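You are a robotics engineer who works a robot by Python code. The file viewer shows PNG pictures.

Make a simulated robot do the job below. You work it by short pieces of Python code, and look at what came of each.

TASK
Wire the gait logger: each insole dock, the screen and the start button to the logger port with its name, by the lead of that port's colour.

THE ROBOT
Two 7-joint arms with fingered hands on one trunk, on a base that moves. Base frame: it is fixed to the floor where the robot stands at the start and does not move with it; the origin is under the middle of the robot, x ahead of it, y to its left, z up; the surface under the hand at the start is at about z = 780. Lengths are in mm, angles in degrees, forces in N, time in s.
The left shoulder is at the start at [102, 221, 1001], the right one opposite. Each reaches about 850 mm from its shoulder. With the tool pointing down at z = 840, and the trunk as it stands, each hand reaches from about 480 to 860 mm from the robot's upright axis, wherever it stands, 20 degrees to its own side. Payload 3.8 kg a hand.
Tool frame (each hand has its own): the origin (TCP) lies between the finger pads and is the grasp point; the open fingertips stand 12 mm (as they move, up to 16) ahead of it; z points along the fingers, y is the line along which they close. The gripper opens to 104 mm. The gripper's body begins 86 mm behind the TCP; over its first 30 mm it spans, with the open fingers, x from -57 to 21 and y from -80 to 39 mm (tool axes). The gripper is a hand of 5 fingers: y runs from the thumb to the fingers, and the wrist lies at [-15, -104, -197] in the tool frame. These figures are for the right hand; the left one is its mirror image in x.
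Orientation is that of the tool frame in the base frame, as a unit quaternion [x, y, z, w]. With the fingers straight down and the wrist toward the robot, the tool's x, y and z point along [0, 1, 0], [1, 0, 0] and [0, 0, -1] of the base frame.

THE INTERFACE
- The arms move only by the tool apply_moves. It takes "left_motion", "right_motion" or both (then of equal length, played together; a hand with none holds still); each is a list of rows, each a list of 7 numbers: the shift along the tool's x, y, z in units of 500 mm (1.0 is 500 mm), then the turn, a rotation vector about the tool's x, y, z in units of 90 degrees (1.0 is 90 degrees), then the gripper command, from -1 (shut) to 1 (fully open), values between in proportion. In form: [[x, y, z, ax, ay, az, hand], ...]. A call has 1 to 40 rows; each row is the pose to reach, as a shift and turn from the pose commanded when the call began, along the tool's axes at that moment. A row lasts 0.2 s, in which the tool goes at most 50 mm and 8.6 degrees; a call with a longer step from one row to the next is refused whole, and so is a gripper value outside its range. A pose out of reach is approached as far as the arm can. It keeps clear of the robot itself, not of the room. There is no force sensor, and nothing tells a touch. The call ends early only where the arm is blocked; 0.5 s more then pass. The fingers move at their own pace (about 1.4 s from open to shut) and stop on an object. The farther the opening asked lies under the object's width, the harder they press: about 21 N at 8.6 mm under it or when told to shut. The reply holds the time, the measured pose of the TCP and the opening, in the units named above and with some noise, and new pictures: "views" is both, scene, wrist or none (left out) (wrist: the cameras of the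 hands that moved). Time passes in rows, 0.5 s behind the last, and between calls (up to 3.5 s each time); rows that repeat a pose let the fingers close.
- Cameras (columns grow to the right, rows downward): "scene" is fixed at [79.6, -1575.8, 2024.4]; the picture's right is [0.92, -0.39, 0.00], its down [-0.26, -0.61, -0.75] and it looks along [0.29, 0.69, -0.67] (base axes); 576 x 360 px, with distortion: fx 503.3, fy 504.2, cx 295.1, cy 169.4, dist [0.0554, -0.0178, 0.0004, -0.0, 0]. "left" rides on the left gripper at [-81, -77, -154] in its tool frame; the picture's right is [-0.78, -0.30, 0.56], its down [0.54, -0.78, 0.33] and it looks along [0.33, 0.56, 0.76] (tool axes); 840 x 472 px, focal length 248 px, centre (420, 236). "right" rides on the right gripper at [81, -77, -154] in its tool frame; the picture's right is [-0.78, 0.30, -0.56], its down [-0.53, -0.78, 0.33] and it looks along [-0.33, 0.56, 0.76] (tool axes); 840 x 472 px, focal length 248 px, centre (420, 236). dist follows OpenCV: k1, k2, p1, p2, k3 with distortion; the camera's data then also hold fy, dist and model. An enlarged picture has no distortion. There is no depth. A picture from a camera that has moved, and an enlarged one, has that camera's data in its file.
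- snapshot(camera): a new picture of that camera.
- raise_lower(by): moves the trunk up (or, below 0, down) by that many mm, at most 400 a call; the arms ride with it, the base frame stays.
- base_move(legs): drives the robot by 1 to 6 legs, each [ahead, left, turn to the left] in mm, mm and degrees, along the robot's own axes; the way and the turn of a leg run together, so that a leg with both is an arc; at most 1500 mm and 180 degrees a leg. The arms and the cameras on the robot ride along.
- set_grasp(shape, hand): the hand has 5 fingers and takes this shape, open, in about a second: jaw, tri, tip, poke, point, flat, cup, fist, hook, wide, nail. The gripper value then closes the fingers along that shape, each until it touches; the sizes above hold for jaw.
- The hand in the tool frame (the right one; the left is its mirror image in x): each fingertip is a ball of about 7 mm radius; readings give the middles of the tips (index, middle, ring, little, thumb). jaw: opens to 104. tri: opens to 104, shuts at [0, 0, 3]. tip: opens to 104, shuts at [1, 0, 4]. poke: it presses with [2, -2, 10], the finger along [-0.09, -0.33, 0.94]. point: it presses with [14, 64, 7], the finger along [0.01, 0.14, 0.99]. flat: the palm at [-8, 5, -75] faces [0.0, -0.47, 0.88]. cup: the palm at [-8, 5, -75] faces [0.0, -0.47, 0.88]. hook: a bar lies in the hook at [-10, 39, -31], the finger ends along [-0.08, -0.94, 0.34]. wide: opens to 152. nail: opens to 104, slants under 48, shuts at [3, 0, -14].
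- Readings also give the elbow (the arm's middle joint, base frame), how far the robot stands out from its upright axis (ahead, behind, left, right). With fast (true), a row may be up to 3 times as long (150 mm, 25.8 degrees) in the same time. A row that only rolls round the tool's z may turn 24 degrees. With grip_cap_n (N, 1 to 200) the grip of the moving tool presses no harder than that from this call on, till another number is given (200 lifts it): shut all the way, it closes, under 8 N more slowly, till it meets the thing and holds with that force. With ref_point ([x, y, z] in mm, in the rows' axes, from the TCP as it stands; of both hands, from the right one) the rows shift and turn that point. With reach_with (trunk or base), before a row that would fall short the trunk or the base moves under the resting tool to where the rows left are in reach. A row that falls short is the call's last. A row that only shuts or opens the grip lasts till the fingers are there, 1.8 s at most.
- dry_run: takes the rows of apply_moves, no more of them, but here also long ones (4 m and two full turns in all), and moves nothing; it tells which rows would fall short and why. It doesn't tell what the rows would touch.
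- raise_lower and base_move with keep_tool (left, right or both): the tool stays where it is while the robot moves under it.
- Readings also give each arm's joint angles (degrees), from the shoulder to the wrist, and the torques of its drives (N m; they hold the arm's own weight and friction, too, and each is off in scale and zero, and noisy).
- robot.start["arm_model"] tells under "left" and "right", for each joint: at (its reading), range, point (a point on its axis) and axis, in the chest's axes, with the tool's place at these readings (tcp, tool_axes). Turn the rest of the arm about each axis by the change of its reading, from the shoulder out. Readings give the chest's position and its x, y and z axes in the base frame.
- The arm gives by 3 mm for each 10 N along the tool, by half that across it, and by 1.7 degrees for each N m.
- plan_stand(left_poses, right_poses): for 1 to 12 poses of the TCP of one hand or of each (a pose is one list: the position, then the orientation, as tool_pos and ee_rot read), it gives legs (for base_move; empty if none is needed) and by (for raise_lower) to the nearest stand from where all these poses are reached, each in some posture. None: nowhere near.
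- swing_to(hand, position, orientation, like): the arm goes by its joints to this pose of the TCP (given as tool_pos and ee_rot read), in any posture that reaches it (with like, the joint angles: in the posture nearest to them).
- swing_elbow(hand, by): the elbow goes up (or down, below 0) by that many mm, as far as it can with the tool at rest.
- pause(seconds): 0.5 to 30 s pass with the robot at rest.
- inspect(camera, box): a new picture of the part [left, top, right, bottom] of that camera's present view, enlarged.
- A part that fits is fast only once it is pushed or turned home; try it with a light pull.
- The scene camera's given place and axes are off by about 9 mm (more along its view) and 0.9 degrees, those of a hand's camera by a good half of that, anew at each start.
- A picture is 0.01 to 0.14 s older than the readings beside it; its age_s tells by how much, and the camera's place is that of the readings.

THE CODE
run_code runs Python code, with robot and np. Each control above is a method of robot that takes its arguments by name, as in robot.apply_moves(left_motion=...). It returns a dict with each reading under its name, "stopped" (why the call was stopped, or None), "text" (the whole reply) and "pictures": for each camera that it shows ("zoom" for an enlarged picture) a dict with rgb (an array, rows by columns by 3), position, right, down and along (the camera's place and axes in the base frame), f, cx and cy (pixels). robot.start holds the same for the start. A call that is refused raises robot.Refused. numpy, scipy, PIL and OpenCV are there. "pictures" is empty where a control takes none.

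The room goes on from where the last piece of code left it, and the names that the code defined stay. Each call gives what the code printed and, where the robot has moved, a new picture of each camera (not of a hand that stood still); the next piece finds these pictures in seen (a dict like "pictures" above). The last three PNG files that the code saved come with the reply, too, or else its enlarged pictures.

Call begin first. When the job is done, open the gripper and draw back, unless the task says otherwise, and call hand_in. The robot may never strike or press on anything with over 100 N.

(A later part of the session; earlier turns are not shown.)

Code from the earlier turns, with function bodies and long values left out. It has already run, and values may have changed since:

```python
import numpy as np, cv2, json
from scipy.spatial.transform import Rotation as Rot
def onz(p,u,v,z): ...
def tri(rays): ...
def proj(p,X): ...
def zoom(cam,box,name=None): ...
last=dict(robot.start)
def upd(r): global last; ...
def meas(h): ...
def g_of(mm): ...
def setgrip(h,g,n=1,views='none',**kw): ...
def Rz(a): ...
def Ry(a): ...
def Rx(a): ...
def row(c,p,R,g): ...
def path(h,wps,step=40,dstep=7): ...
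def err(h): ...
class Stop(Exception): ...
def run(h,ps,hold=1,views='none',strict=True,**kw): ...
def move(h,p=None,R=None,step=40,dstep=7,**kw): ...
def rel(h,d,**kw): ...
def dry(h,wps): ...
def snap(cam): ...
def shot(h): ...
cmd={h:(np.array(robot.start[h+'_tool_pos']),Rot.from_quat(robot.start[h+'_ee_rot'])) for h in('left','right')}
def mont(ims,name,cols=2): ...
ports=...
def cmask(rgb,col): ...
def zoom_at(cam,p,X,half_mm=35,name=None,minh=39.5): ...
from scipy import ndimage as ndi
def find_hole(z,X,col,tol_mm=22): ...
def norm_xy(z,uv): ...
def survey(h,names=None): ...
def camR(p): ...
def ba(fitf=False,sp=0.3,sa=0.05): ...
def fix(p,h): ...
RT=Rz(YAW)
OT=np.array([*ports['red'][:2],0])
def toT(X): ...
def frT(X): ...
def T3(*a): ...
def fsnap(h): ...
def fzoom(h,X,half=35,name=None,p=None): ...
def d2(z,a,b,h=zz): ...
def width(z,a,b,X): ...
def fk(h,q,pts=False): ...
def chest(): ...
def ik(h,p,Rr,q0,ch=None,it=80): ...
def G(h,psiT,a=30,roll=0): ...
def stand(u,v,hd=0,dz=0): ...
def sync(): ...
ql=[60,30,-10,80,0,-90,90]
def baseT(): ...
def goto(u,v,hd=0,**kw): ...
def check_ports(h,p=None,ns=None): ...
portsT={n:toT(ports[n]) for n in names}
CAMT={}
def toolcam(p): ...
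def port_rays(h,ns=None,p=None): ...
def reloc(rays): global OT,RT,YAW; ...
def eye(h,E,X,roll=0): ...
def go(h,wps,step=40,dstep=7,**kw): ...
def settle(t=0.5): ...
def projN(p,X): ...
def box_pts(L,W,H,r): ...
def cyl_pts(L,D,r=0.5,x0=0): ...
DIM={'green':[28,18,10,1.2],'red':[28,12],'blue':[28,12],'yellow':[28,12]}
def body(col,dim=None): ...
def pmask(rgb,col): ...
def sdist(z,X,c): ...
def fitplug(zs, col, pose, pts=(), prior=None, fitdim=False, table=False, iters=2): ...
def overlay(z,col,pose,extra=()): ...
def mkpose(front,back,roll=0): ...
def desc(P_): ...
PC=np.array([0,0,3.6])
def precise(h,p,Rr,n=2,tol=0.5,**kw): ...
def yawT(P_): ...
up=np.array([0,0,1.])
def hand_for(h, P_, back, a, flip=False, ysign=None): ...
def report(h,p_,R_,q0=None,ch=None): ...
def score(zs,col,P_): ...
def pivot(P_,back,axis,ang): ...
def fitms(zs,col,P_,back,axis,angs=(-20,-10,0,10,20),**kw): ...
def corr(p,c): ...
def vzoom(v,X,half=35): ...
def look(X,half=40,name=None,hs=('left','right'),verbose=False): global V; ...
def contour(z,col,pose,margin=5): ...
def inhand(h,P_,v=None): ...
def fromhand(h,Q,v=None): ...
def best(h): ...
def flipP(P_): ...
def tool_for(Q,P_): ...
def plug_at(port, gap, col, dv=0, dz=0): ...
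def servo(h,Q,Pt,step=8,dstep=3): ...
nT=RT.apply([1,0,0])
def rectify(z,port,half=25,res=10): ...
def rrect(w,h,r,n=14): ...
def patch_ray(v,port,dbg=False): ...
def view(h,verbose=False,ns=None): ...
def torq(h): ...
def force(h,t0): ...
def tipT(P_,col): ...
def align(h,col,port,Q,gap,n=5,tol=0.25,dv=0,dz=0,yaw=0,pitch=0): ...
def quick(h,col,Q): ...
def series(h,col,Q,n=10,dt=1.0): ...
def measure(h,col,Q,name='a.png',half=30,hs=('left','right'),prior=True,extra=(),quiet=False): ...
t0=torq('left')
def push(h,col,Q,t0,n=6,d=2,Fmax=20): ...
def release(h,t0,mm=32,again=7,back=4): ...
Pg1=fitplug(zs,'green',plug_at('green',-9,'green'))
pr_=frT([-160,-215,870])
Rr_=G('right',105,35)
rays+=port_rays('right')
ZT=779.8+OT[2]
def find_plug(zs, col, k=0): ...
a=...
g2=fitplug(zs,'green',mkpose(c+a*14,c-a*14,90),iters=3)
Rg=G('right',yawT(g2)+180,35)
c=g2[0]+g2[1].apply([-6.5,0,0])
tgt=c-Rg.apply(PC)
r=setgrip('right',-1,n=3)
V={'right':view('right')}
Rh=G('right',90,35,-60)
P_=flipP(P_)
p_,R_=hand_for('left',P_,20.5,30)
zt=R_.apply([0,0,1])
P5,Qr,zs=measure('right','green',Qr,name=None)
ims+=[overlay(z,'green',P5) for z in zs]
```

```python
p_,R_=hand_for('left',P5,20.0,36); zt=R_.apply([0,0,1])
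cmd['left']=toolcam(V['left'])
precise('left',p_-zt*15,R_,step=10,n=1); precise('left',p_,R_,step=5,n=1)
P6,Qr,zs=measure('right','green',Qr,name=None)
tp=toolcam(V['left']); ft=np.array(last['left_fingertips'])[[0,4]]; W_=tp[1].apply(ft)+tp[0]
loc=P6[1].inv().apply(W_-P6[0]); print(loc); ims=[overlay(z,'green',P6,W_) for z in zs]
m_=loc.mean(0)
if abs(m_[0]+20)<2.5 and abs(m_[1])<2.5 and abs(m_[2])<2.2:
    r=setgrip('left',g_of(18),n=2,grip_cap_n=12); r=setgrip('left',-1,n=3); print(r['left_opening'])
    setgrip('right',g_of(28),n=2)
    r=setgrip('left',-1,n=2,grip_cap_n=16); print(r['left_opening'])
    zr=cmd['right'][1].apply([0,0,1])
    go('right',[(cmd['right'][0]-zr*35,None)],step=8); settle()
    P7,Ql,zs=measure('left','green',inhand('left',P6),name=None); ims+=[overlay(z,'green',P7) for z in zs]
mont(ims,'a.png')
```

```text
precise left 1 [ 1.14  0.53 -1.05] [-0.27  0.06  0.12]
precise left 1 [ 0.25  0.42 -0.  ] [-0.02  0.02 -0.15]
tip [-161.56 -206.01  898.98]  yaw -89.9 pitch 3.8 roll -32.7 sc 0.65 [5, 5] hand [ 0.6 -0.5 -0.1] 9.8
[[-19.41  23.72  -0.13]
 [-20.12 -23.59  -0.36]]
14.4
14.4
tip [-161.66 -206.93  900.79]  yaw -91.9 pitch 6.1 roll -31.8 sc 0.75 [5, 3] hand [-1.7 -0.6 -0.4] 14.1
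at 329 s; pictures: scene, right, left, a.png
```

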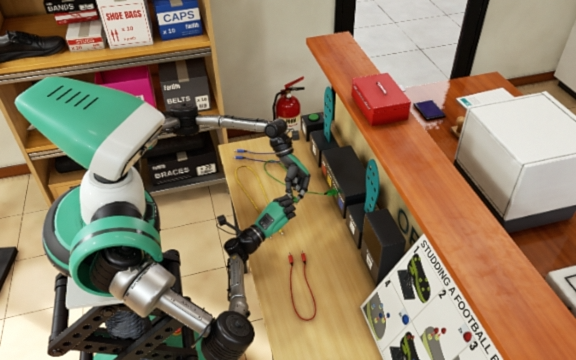

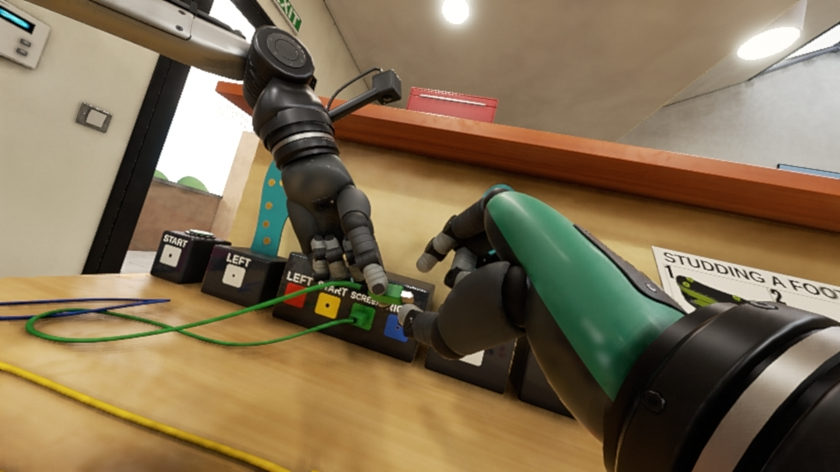

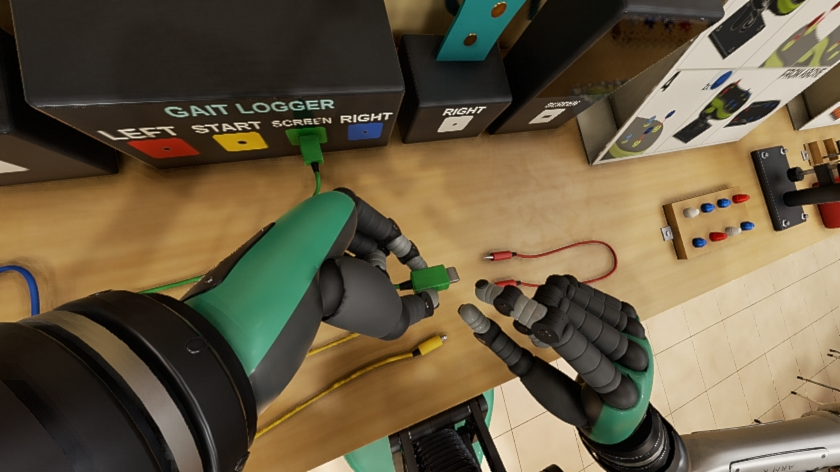

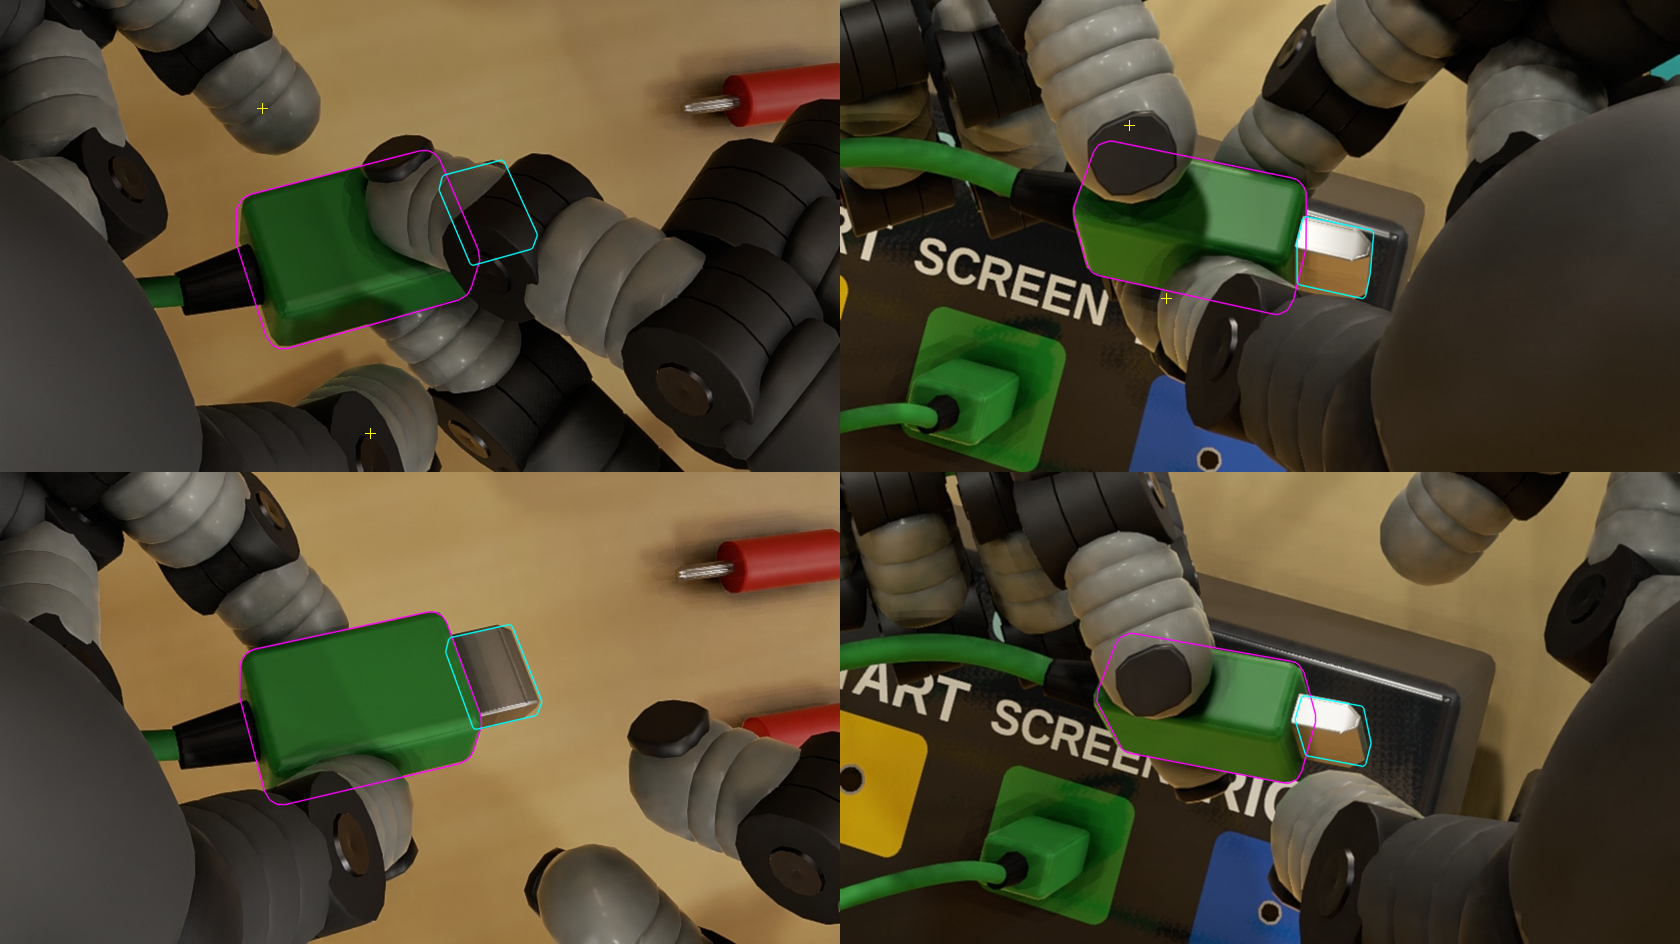

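```python
pe,Re=eye('right',[-320,-380,985],[-40,-50,825],30); report('right',pe,Re)
go('right',[(cmd['right'][0]+RT.apply([-10,-70,20]),None),(pe,Re)])
go('left',[(frT([-150,-170,875]),G('left',-80,36))],step=15,dstep=5)
pa=fsnap('right')
goto(-700,-470); settle()
pb=fsnap('right'); pc=fsnap('left')
zs_=zoom('scene',[200,110,420,300])
mont([zs_['rgb']],'a.png')
print(force('left',torq('left')),last['left_opening'])
```

```text
right tcp [-150. -359.  915.] wrist [-327. -487.  962.] cam [-325. -381.  985.] q [ 32.  58. -44. 122. -17. -20.  93.] 0.0 22 elbow [-564. -716.  972.]
base None (array([-699.43, -472.2 ]), np.float64(-0.4039277606726124))
[0. 0. 0.] 14.1
at 336 s; pictures: scene, right, left, a.png
```

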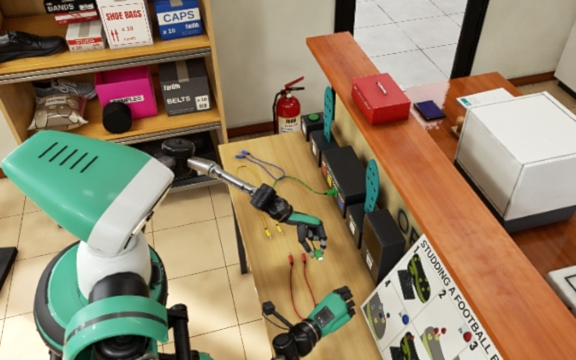

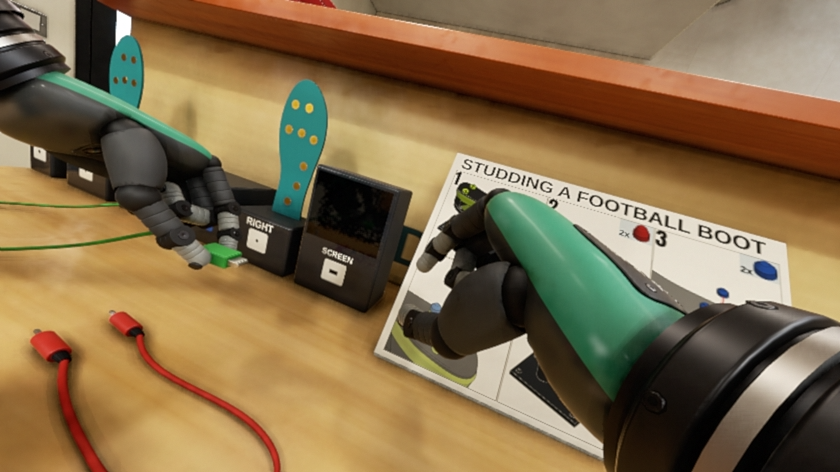

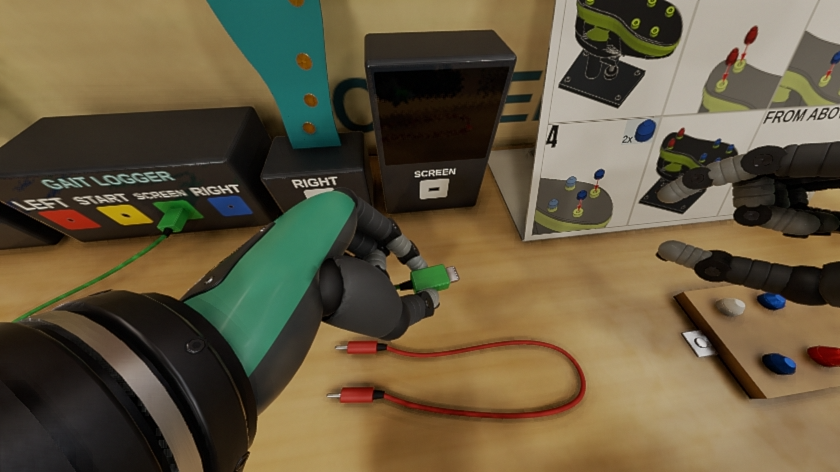

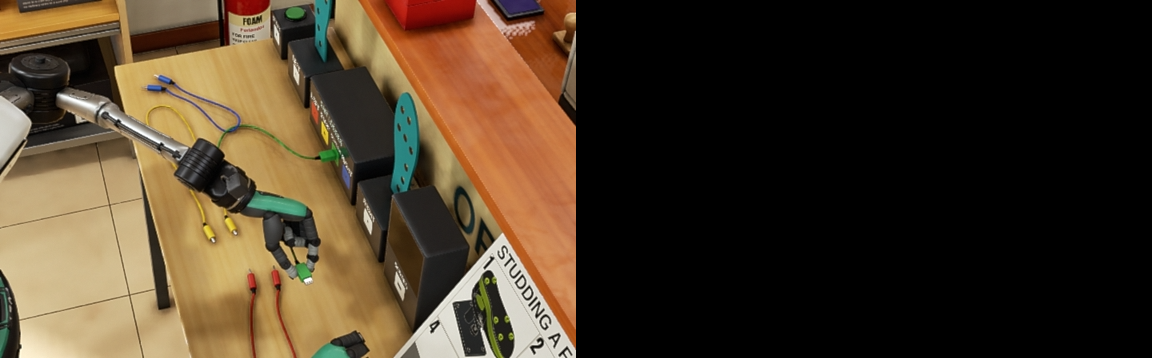

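```python
def camfrom(h,p,q):
    Rt=Rot.from_quat(q); M=(Rt*CAMT[h][1]).as_matrix()
    return dict(position=np.array(p)+Rt.apply(CAMT[h][0]),right=M[:,0],down=M[:,1],along=M[:,2],f=248.2,cx=420.,cy=236.)
ca=camfrom('right',[235.2,-1277,1102.1],[0.981,0.192,0,0.001]); cb=camfrom('right',[313.6,-979.1,1051.6],[0.883,0.436,0.157,-0.075])
for a_,b_ in [((279,101),(563,159)),((317,98),(584,160)),((360,219),(622,243)),((384,208),(640,241))]: print(T3((ca,*a_),(cb,*b_)))
print('screen top',T3((pc,372,66),(pb,317,166)),T3((pc,516,58),(pb,399,192)))
print('right now',toT(meas('right')[0]),toT(last['right_elbow']))
p2,R2=tool_for(Ql,plug_at('screen',-9,'green'))
for v in(-620,-680): report('left',p2,R2,ql,stand(-700,v))
```

```text
(array([  -64.13, -1018.32,   969.83]), array([0.6, 0.6]))
(array([  -64.51, -1072.41,   970.79]), array([0.2, 0.2]))
(array([ -249.09, -1024.53,   969.46]), array([0.3, 0.3]))
(array([ -249.4 , -1067.08,   970.12]), array([0.1, 0.1]))
screen top (array([  -5.9 , -364.14,  968.2 ]), array([1., 1.])) (array([   1.08, -485.2 ,  967.8 ]), array([0.4, 0.4]))
right now [-145.58 -569.61  915.88] [-508.23 -948.45 1070.88]
left tcp [ -23. -421.  826.] wrist [-152. -532.  971.] cam [ -51. -501.  996.] q [ 44.  -4. -18.  75. -41. -89. 117.] 0.0 19 elbow [-454. -428.  894.]
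left tcp [ -23. -421.  826.] wrist [-152. -532.  971.] cam [ -51. -501.  996.] q [ 41.  -0. -12.  79. -39. -85. 111.] 0.0 23 elbow [-463. -467.  885.]
at 336 s; pictures: none, as the robot has not moved
```

```python
goto(-700,-650,keep_tool='left'); settle()
print(toT(meas('right')[0]),toT(last['right_elbow']),toT(meas('left')[0]))
FOCUS=['screen']
p_,R_=tool_for(Ql,plug_at('screen',40,'green',0,8)); report('left',p_,R_)
go('left',[(frT([-125,-410,865]),G('left',-40,36)),(p_,R_)],step=15,dstep=5); settle()
print(last['left_joint angles'],toT(last['left_elbow']))
P_,Ql,zs=measure('left','green',Ql,extra=[ports['screen']])
```

```text
base None (array([-699.45, -650.69]), np.float64(-0.2039277606726122))
[-146.23 -748.69  915.88] [ -507.49 -1129.76  1069.28] [-150.49 -385.01  877.18]
left tcp [ -72. -421.  834.] wrist [-201. -532.  979.] cam [-100. -501. 1004.] q [ 33.  -3. -14.  92. -44. -91. 109.] 0.0 20 elbow [-499. -453.  864.]
[60.2, 32.5, -61.2, 92.4, 6.0, -103.8, 146.3] [-429.99 -295.04  967.28]
tip [-38.32   0.58  10.59]  yaw 1.0 pitch 3.7 roll 0.0 sc 0.77 [5, 2] hand [-1.8  0.7  0.7] 13.4
at 345 s; pictures: scene, right, left, a.png
```

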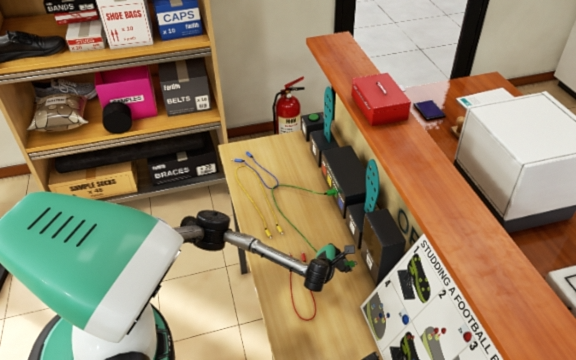

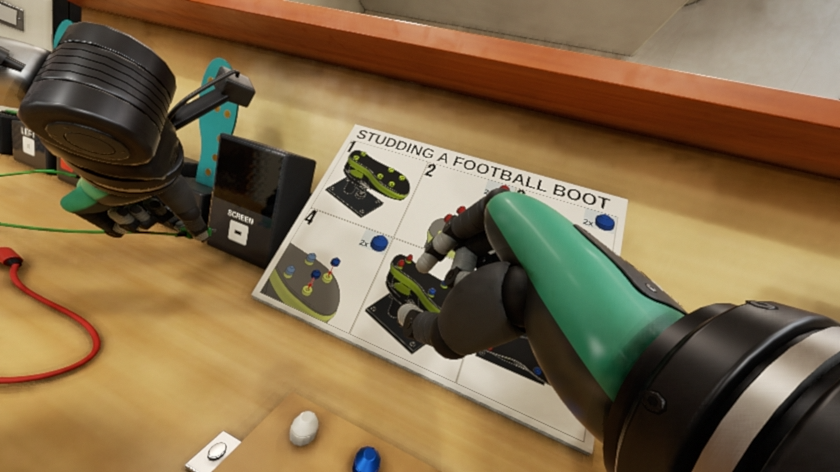

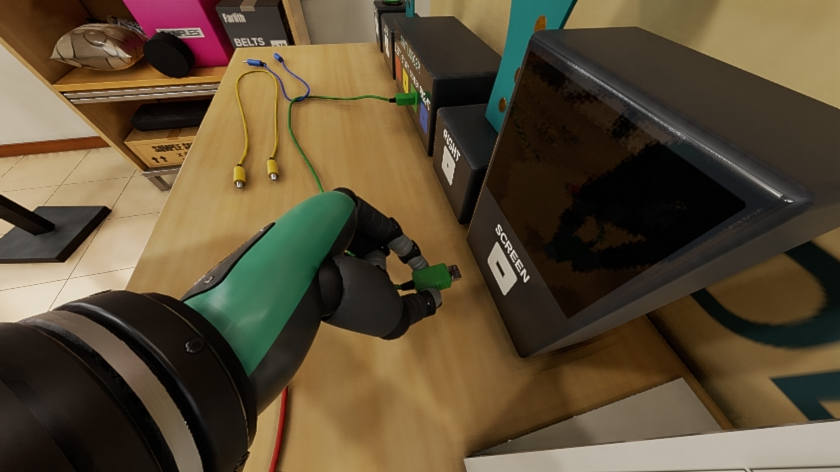

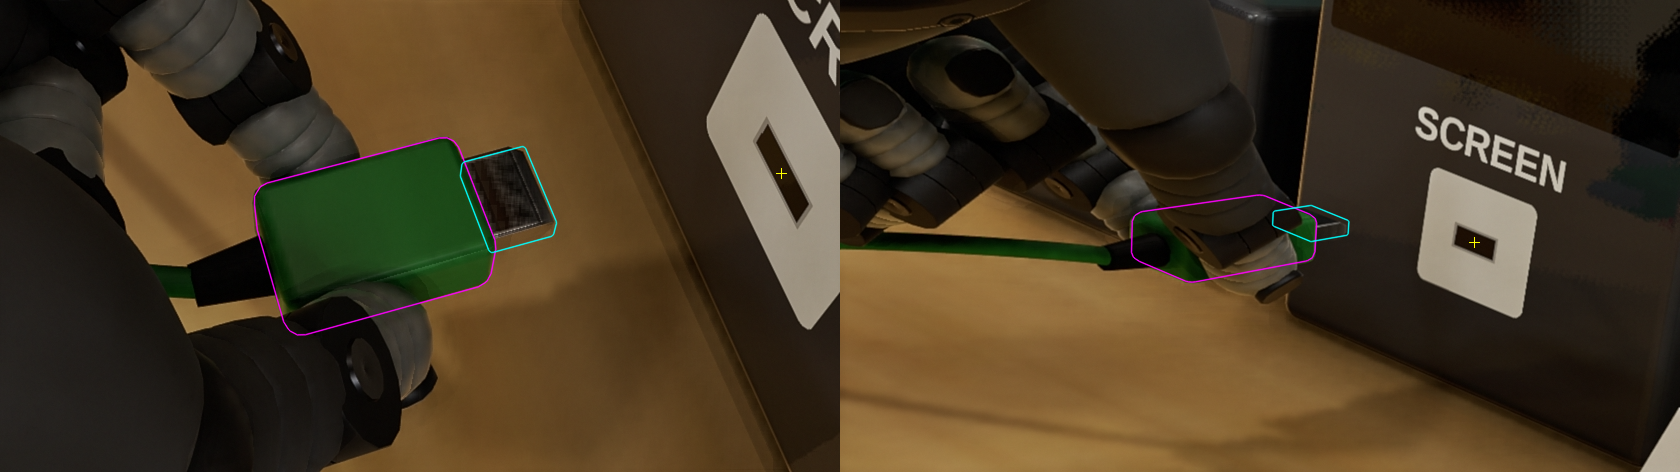

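```python
def align(h,col,port,Q,gap,n=6,tol=0.4,minsc=0.66,dv=0,dz=0):
    ok=False; bad=0
    for i in range(n):
        P_,Qn,zs=measure(h,col,Q,name=None,half=25)
        if score(zs,col,P_)<minsc:
            bad+=1
            if bad>2: break
            settle(); continue
        Q=Qn
        Pt=plug_at(port,gap,col,dv,dz)
        if col!='green':
            a=P_[1].apply([1,0,0]); Rr,_=Rot.align_vectors([RT.apply([1,0,0])],[a]); Pt=(Pt[0],Rr*P_[1])
        e=tipT(P_,col)-tipT(Pt,col); ea=np.degrees((P_[1]*Pt[1].inv()).magnitude())
        if np.abs(e[1:]).max()<tol and abs(e[0])<1.2 and ea<2.0: ok=True; break
        if i==n-1: break
        if ea<1.5: Pt=(P_[0]-RT.apply(e*np.where(np.abs(e)<2,0.65,1)),P_[1])
        servo(h,Q,Pt,step=4,dstep=1.5)
    print('aligned',ok); return ok,P_,Q,zs
servo('left',Ql,plug_at('screen',14,'green'),step=6,dstep=2)
ok,P_,Ql,zs=align('left','green','screen',Ql,6,n=3,tol=1.0)
ok,P_,Ql,zs=align('left','green','screen',Ql,1.8,n=7,tol=0.45)
t0=torq('left'); nT=RT.apply([1,0,0])
if ok:
    rel('left',nT*2.5,step=1.5)
    P_,Qn=push('left','green',Ql,t0,n=3)
else: mont([overlay(z,'green',P_) for z in zs],'a.png')
```

```text
tip [-14.06   0.76  -1.32]  yaw 0.6 pitch 0.3 roll 1.6 sc 0.74 [2, 4] hand [-0.2  0.1  0. ] 13.4
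tip [-6.27  0.66 -2.13]  yaw 4.3 pitch -2.1 roll -3.5 sc 0.79 [2, 4] hand [1.8 1.6 0.4] 13.5
tip [-8.53 -1.8  -1.81]  yaw -4.3 pitch -1.0 roll 3.7 sc 0.78 [3, 4] hand [ 1.1 -1.6  0.4] 13.9
aligned False
tip [-8.56 -1.9  -1.78]  yaw -4.4 pitch -1.1 roll 3.3 sc 0.78 [3, 4] hand [-0.  -0.1 -0.1] 13.9
tip [-1.28 -1.1   0.47]  yaw -1.4 pitch 0.4 roll 0.5 sc 0.77 [2, 5] hand [ 0.1 -0.5 -0.4] 13.9
tip [-2.15 -0.41 -0.12]  yaw -0.6 pitch 0.2 roll 0.2 sc 0.77 [2, 5] hand [ 0.2 -0.1  0. ] 13.9
aligned True
tip [0.98 0.56 0.52]  yaw -0.4 pitch 1.1 roll 0.8 sc 0.75 [2, 5] hand [ 0.   0.  -0.5] 13.9
   F [ 1.  -0.9  0. ]
tip [ 1.99 -0.01  0.62]  yaw -0.8 pitch -0.4 roll 0.8 sc 0.76 [2, 5] hand [ 0.6 -0.1  0.1] 13.9
   F [ 2.5 -0.9  0.4]
tip [ 2.84 -0.22  0.55]  yaw -1.8 pitch 1.1 roll 1.0 sc 0.8 [2, 5] hand [ 0.2 -0.2 -0.4] 13.9
   F [ 4.1 -1.2  0.9]
at 359 s; pictures: scene, left, a.png
```

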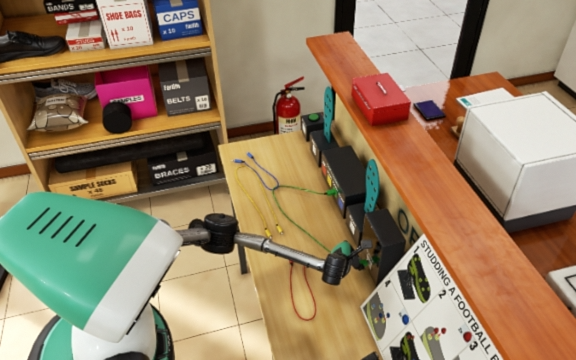

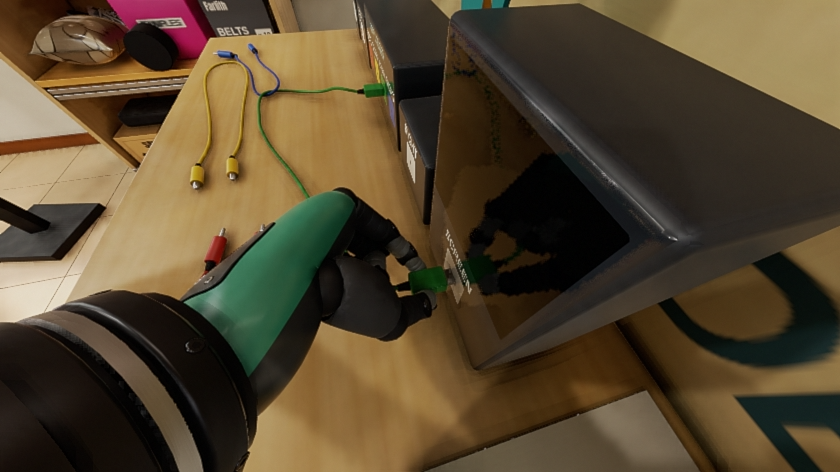

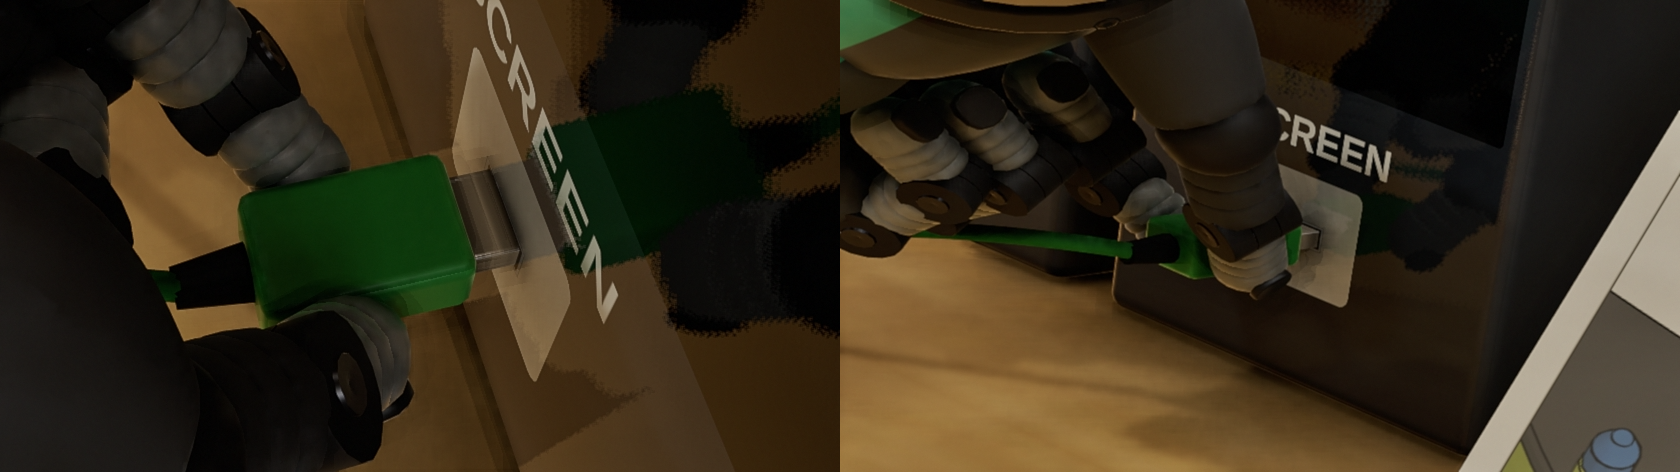

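```python
P_,Qn=push('left','green',Qn,t0,n=7,Fmax=17)
```

```text
tip [ 4.06 -0.51  0.92]  yaw -1.8 pitch 0.5 roll 1.2 sc 0.76 [2, 5] hand [ 0.3  0.  -0.1] 14.0
   F [ 7.3 -0.9  0.3]
tip [ 4.51 -0.48  0.81]  yaw -2.0 pitch -1.3 roll 1.6 sc 0.77 [2, 5] hand [0.7 0.1 0.3] 14.0
   F [ 8.8 -1.3  0.5]
tip [ 7.67 -0.3   0.02]  yaw -0.4 pitch -1.8 roll 0.9 sc 0.76 [2, 5] hand [-0.5  0.4 -0.1] 14.2
   F [ 8.3 -1.   1. ]
tip [ 9.27 -0.4   0.05]  yaw -1.4 pitch -1.4 roll 1.5 sc 0.7 [2, 5] hand [-0.2 -0.2 -0. ] 14.1
   F [ 8.9 -0.1  0.6]
tip [ 9.6  -0.58  0.99]  yaw -1.4 pitch 1.7 roll 1.3 sc 0.7 [2, 5] hand [ 0.1  0.1 -0.8] 14.1
   F [12.5  0.   1.3]
at 365 s; pictures: scene, left, a.png
```

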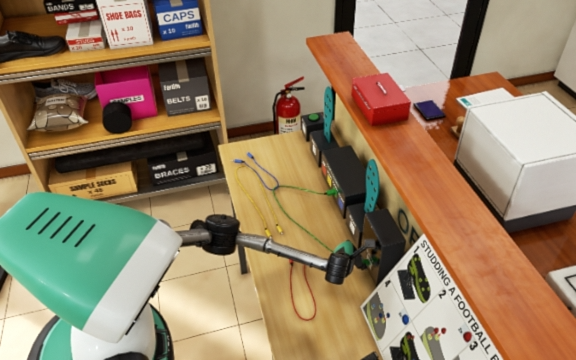

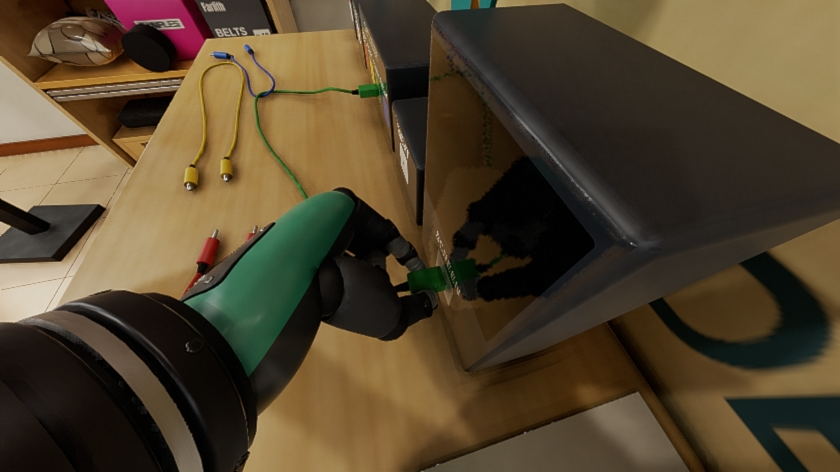

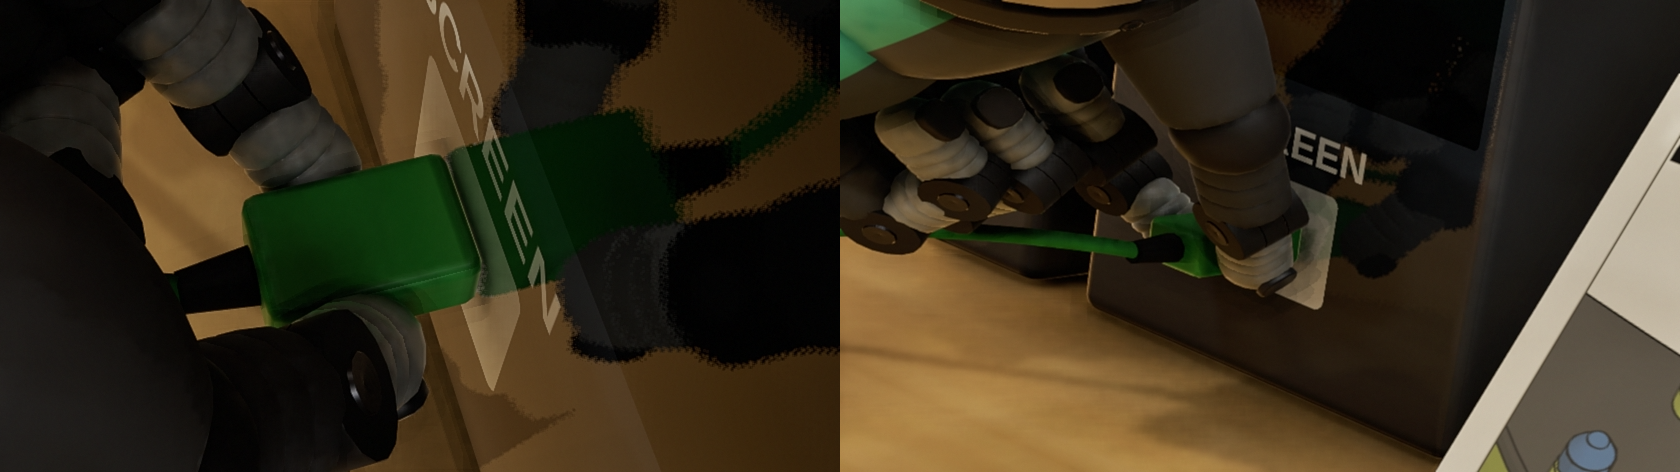

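```python
def pulltest(h,col,Q,t0):
    nT=RT.apply([1,0,0]); tot=0
    for d in (3,2.5,2,1.5,1.5,1.5,1.5):
        rel(h,-nT*d,step=1.5); settle(); F=force(h,t0); tot+=d; print('pull',tot,F)
        if F[0]<-1.8: break
    P_,Q,zs=measure(h,col,Q,name=None,half=25); return tot,tipT(P_,col)[0]-portsT[FOCUS[0]][0]
tot,dep=pulltest('left','green',Qn,t0)
if dep>8.5:
    release('left',t0,34,again=tot-1.5,back=4)
    zs=look(ports['screen']-nT*12,30)
    mont([overlay(z,'green',plug_at('screen',-9.4,'green')) for z in zs],'a.png')
```

```text
pull 3 [ 7.  -0.3  0.6]
pull 5.5 [ 2.1 -0.2  0.8]
pull 7.5 [-0.8 -0.   1.8]
pull 9.0 [-3.6  0.6  0.4]
tip [ 9.72 -0.58  1.21]  yaw -1.2 pitch 2.1 roll 0.3 sc 0.55 [2, 5] hand [-2.7 -0.4  1.3] 13.7
F [5.9 1.8 0.3]
F [1.5 0.2 0.6]
open 33.5
at 378 s; pictures: scene, left, a.png
```

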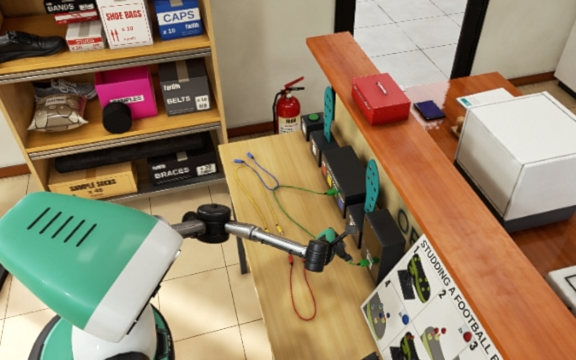

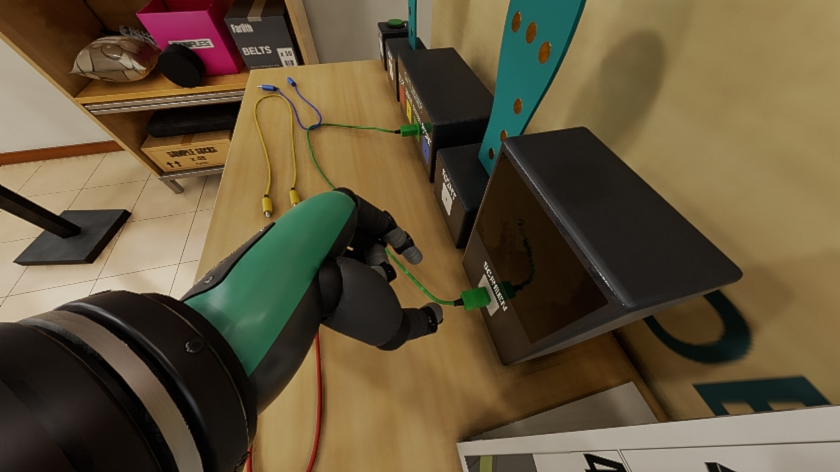

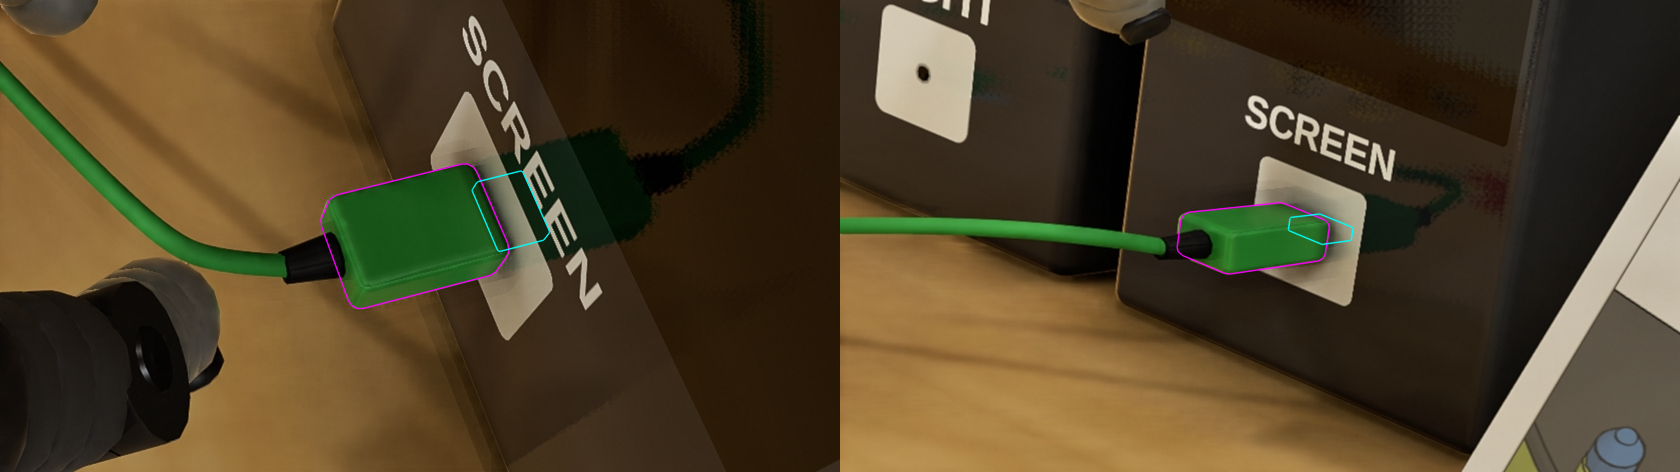

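```python
FOCUS=[]
go('left',[(frT([-190,-400,990]),G('left',-80,10))])
go('right',[(frT([-210,-800,1040]),G('right',90,30))])
goto(-700,190); settle()
go('right',[(frT([-220,-30,930]),G('right',110,20))]); settle()
pe,Re=eye('left',[-300,440,1000],[-190,100,785],30); report('left',pe,Re)
V={h:view(h,True) for h in('left','right')}
mont([vzoom(V['right'],frT([-200,50,785]),130),vzoom(V['right'],frT([-185,-30,785]),40)],'a.png')
```

```text
base None (array([-692.55,  208.95]), np.float64(-0.6039277606726126))
left tcp [-149.  369.  906.] wrist [-260.  542.  992.] cam [-298.  441. 1000.] q [ 19.  45.  -8. 108.  94. -44. -30.] 0.0 36 elbow [-569.  631.  919.]
left ['ldock', 'red'] [-0.59 -0.6  -0.46 -0.03  0.17  0.02] [0.2  0.16]
right ['ldock', 'red'] [ 0.03  0.18 -0.52 -0.03  0.08  0.04] [0.07 0.07]
at 390 s; pictures: scene, right, left, a.png
```

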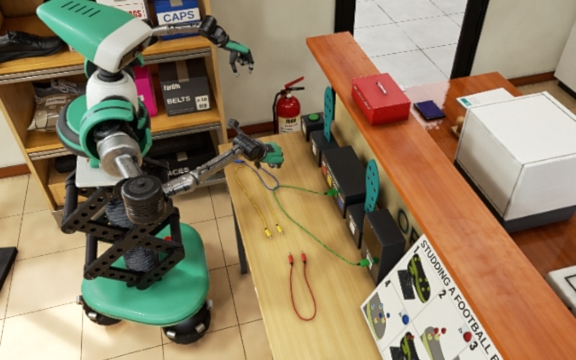

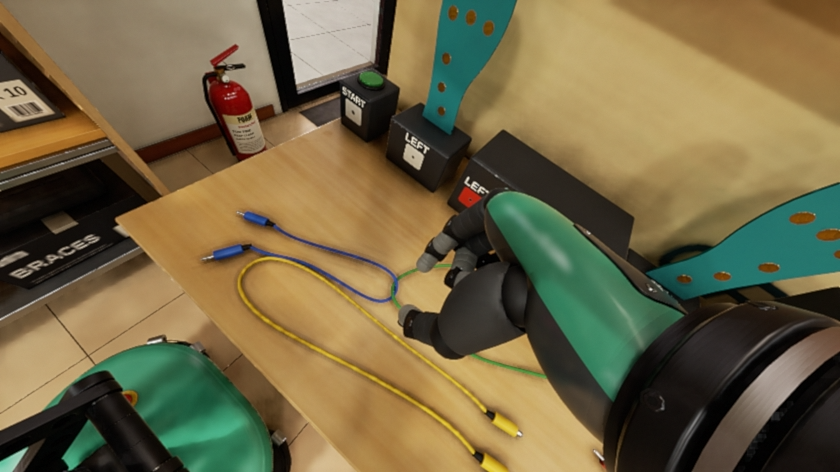

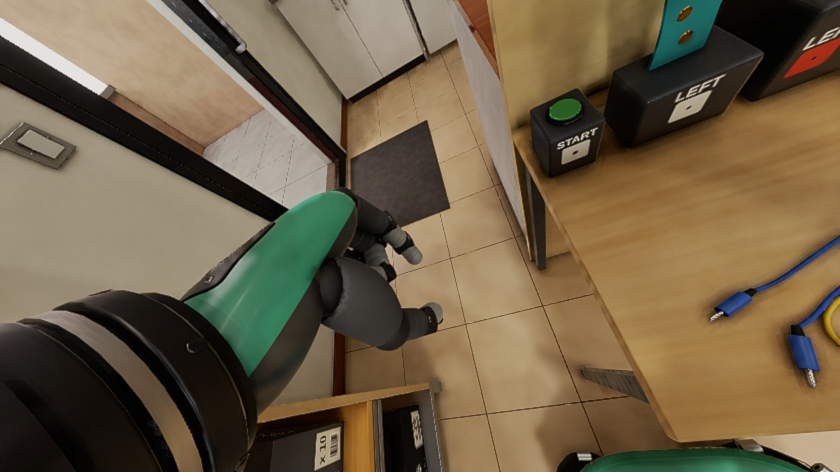

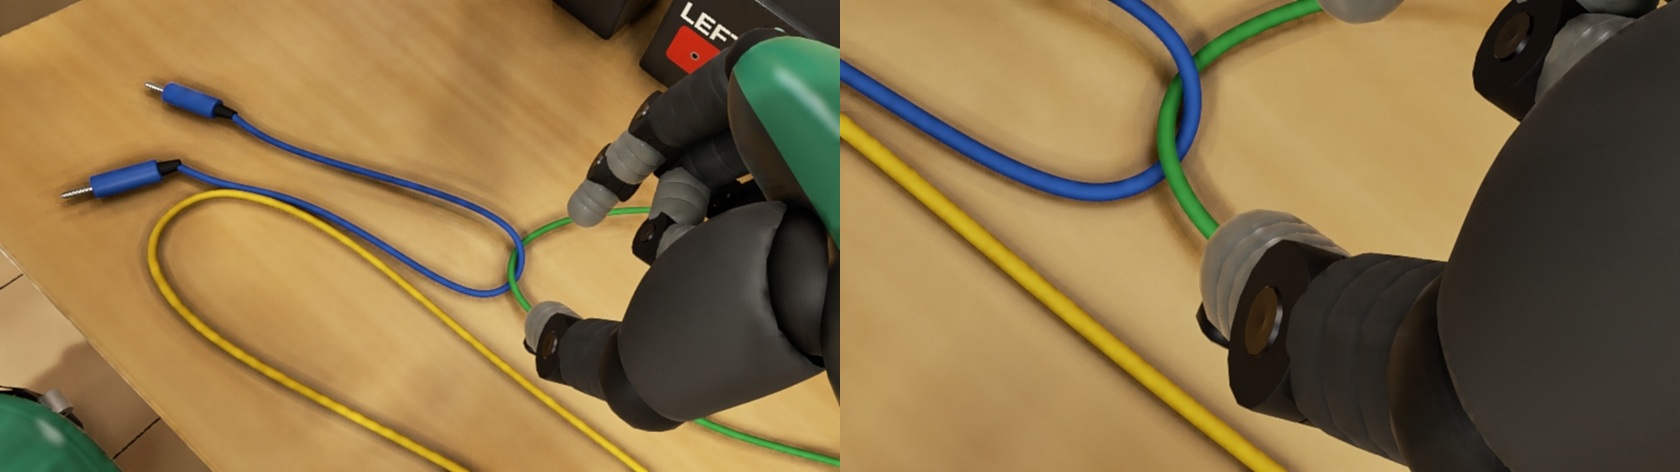

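```python
go('left',[(pe,Re)]); 
print(toT(onz(V['right'],255,219,786)),toT(onz(V['right'],228,252,786)))
def locate(col,XT,head,half=35,hs=('left','right'),k=-1,name='a.png'):
    zs=look(frT([XT[0],XT[1],786]),half,hs=hs)
    c,a=find_plug(zs,col,k)
    if a@RT.apply([np.cos(np.radians(head)),np.sin(np.radians(head)),0])<0: a=-a
    P_=fitplug(zs,col,mkpose(c+a*14,c-a*14),iters=3,table=True); print(desc(P_),score(zs,col,P_),[V[h]['nports'] for h in hs])
    if name: mont([overlay(z,col,P_) for z in zs],name)
    return P_
b1c=toT(onz(V['right'],255,219,786))
go('right',[(frT([b1c[0]+5,b1c[1]-25,860]),G('right',112,30))]); settle()
b1=locate('blue',b1c,112)
print(fitplug(look(b1[0],35),'blue',b1,fitdim=True)[1])
```

```text
[-229.5   197.37  787.58] [-277.79  177.32  787.58]
front [-232.33  210.02  785.83] yaw 111.1 pitch -1.4 roll -0.0 0.6482057004595225 [4, 3]
[28.83 11.63]
at 395 s; pictures: scene, right, left, a.png
```

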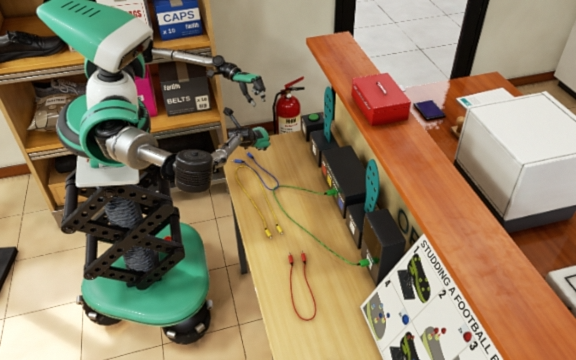

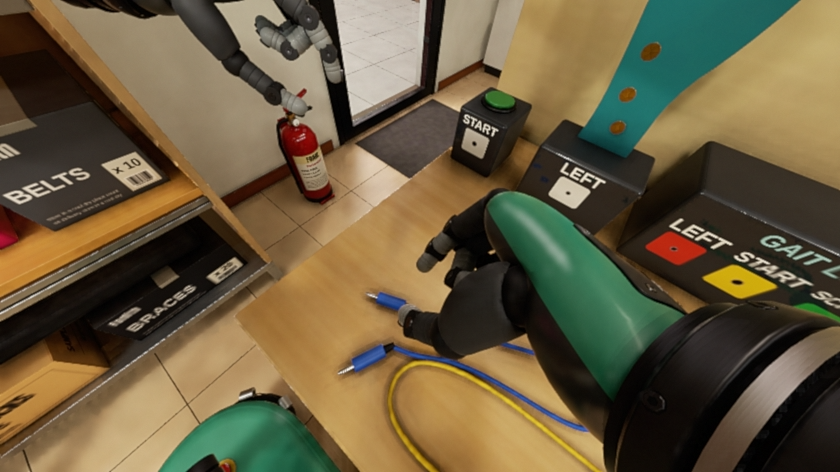

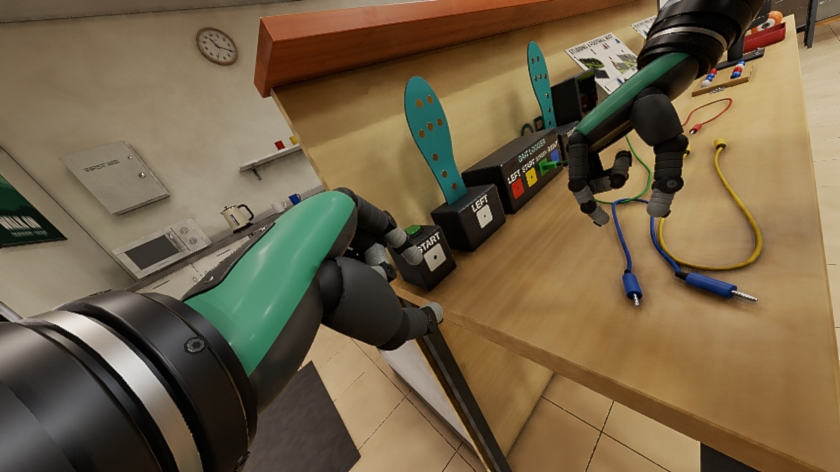

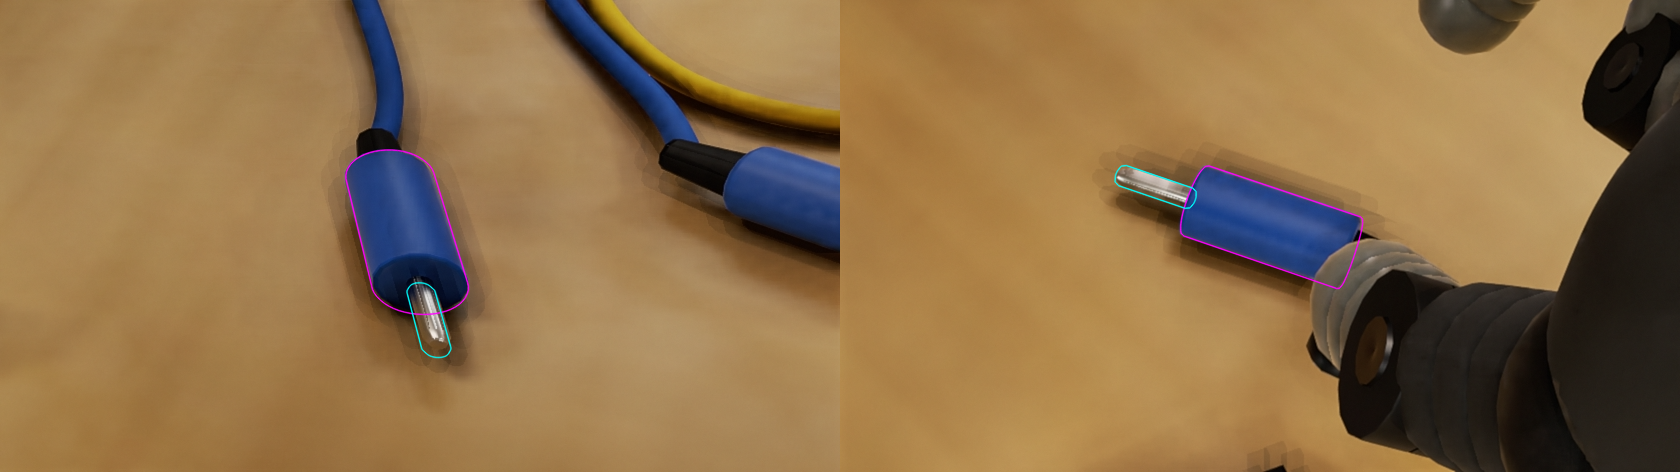

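```python
DIM['blue']=[28.3,11.8]; DIM['red']=[28.3,11.8]
def approach(h,col,P_,back=19,a=33,zc=7.3,mm=26,name='a.png'):
    if abs(last[h+'_opening']-mm)>4: setgrip(h,g_of(mm),n=2)
    Rg=G(h,yawT(P_),a); c=P_[0]+P_[1].apply([-back,0,0]); c[2]=ZT+zc; tgt=c-Rg.apply(PC)
    cmd[h]=toolcam(V[h]) if V[h]['nports']>=2 else cmd[h]
    precise(h,tgt+up*22,Rg,n=1,step=25); t0=torq(h)
    precise(h,tgt+up*3,Rg,step=8,n=1); cmd[h]=best(h)
    move(h,tgt,Rg,step=2); settle(); print('F',force(h,t0))
    zs=look(c,30); Pn=fitplug(zs,col,P_,table=True,prior=lambda X:(X[0]-P_[0])/1.5); print(desc(Pn),score(zs,col,Pn))
    tp=toolcam(V[h]); W_=tp[1].apply(np.array(last[h+'_fingertips'])[[0,4]])+tp[0]
    P0=mkpose(Pn[0],Pn[0]-Pn[1].apply([1,0,0])); print('tips in plug frame',P0[1].inv().apply(W_-P0[0]))
    if name: mont([overlay(z,col,Pn,W_) for z in zs],name)
    return Pn
b1=approach('right','blue',b1)
```

```text
precise right 1 [-0.07 -0.34  0.48] [0.4  0.19 0.02]
precise right 1 [0.87 2.08 0.04] [-0.34 -0.07 -0.19]
F [ 0.1  0.4 -3.3]
front [-232.95  210.53  785.71] yaw 111.6 pitch -2.0 roll -0.0 0.680596535362016
tips in plug frame [[-21.88 -17.67   3.3 ]
 [-21.3   21.23   4.68]]
at 402 s; pictures: scene, right, a.png
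```

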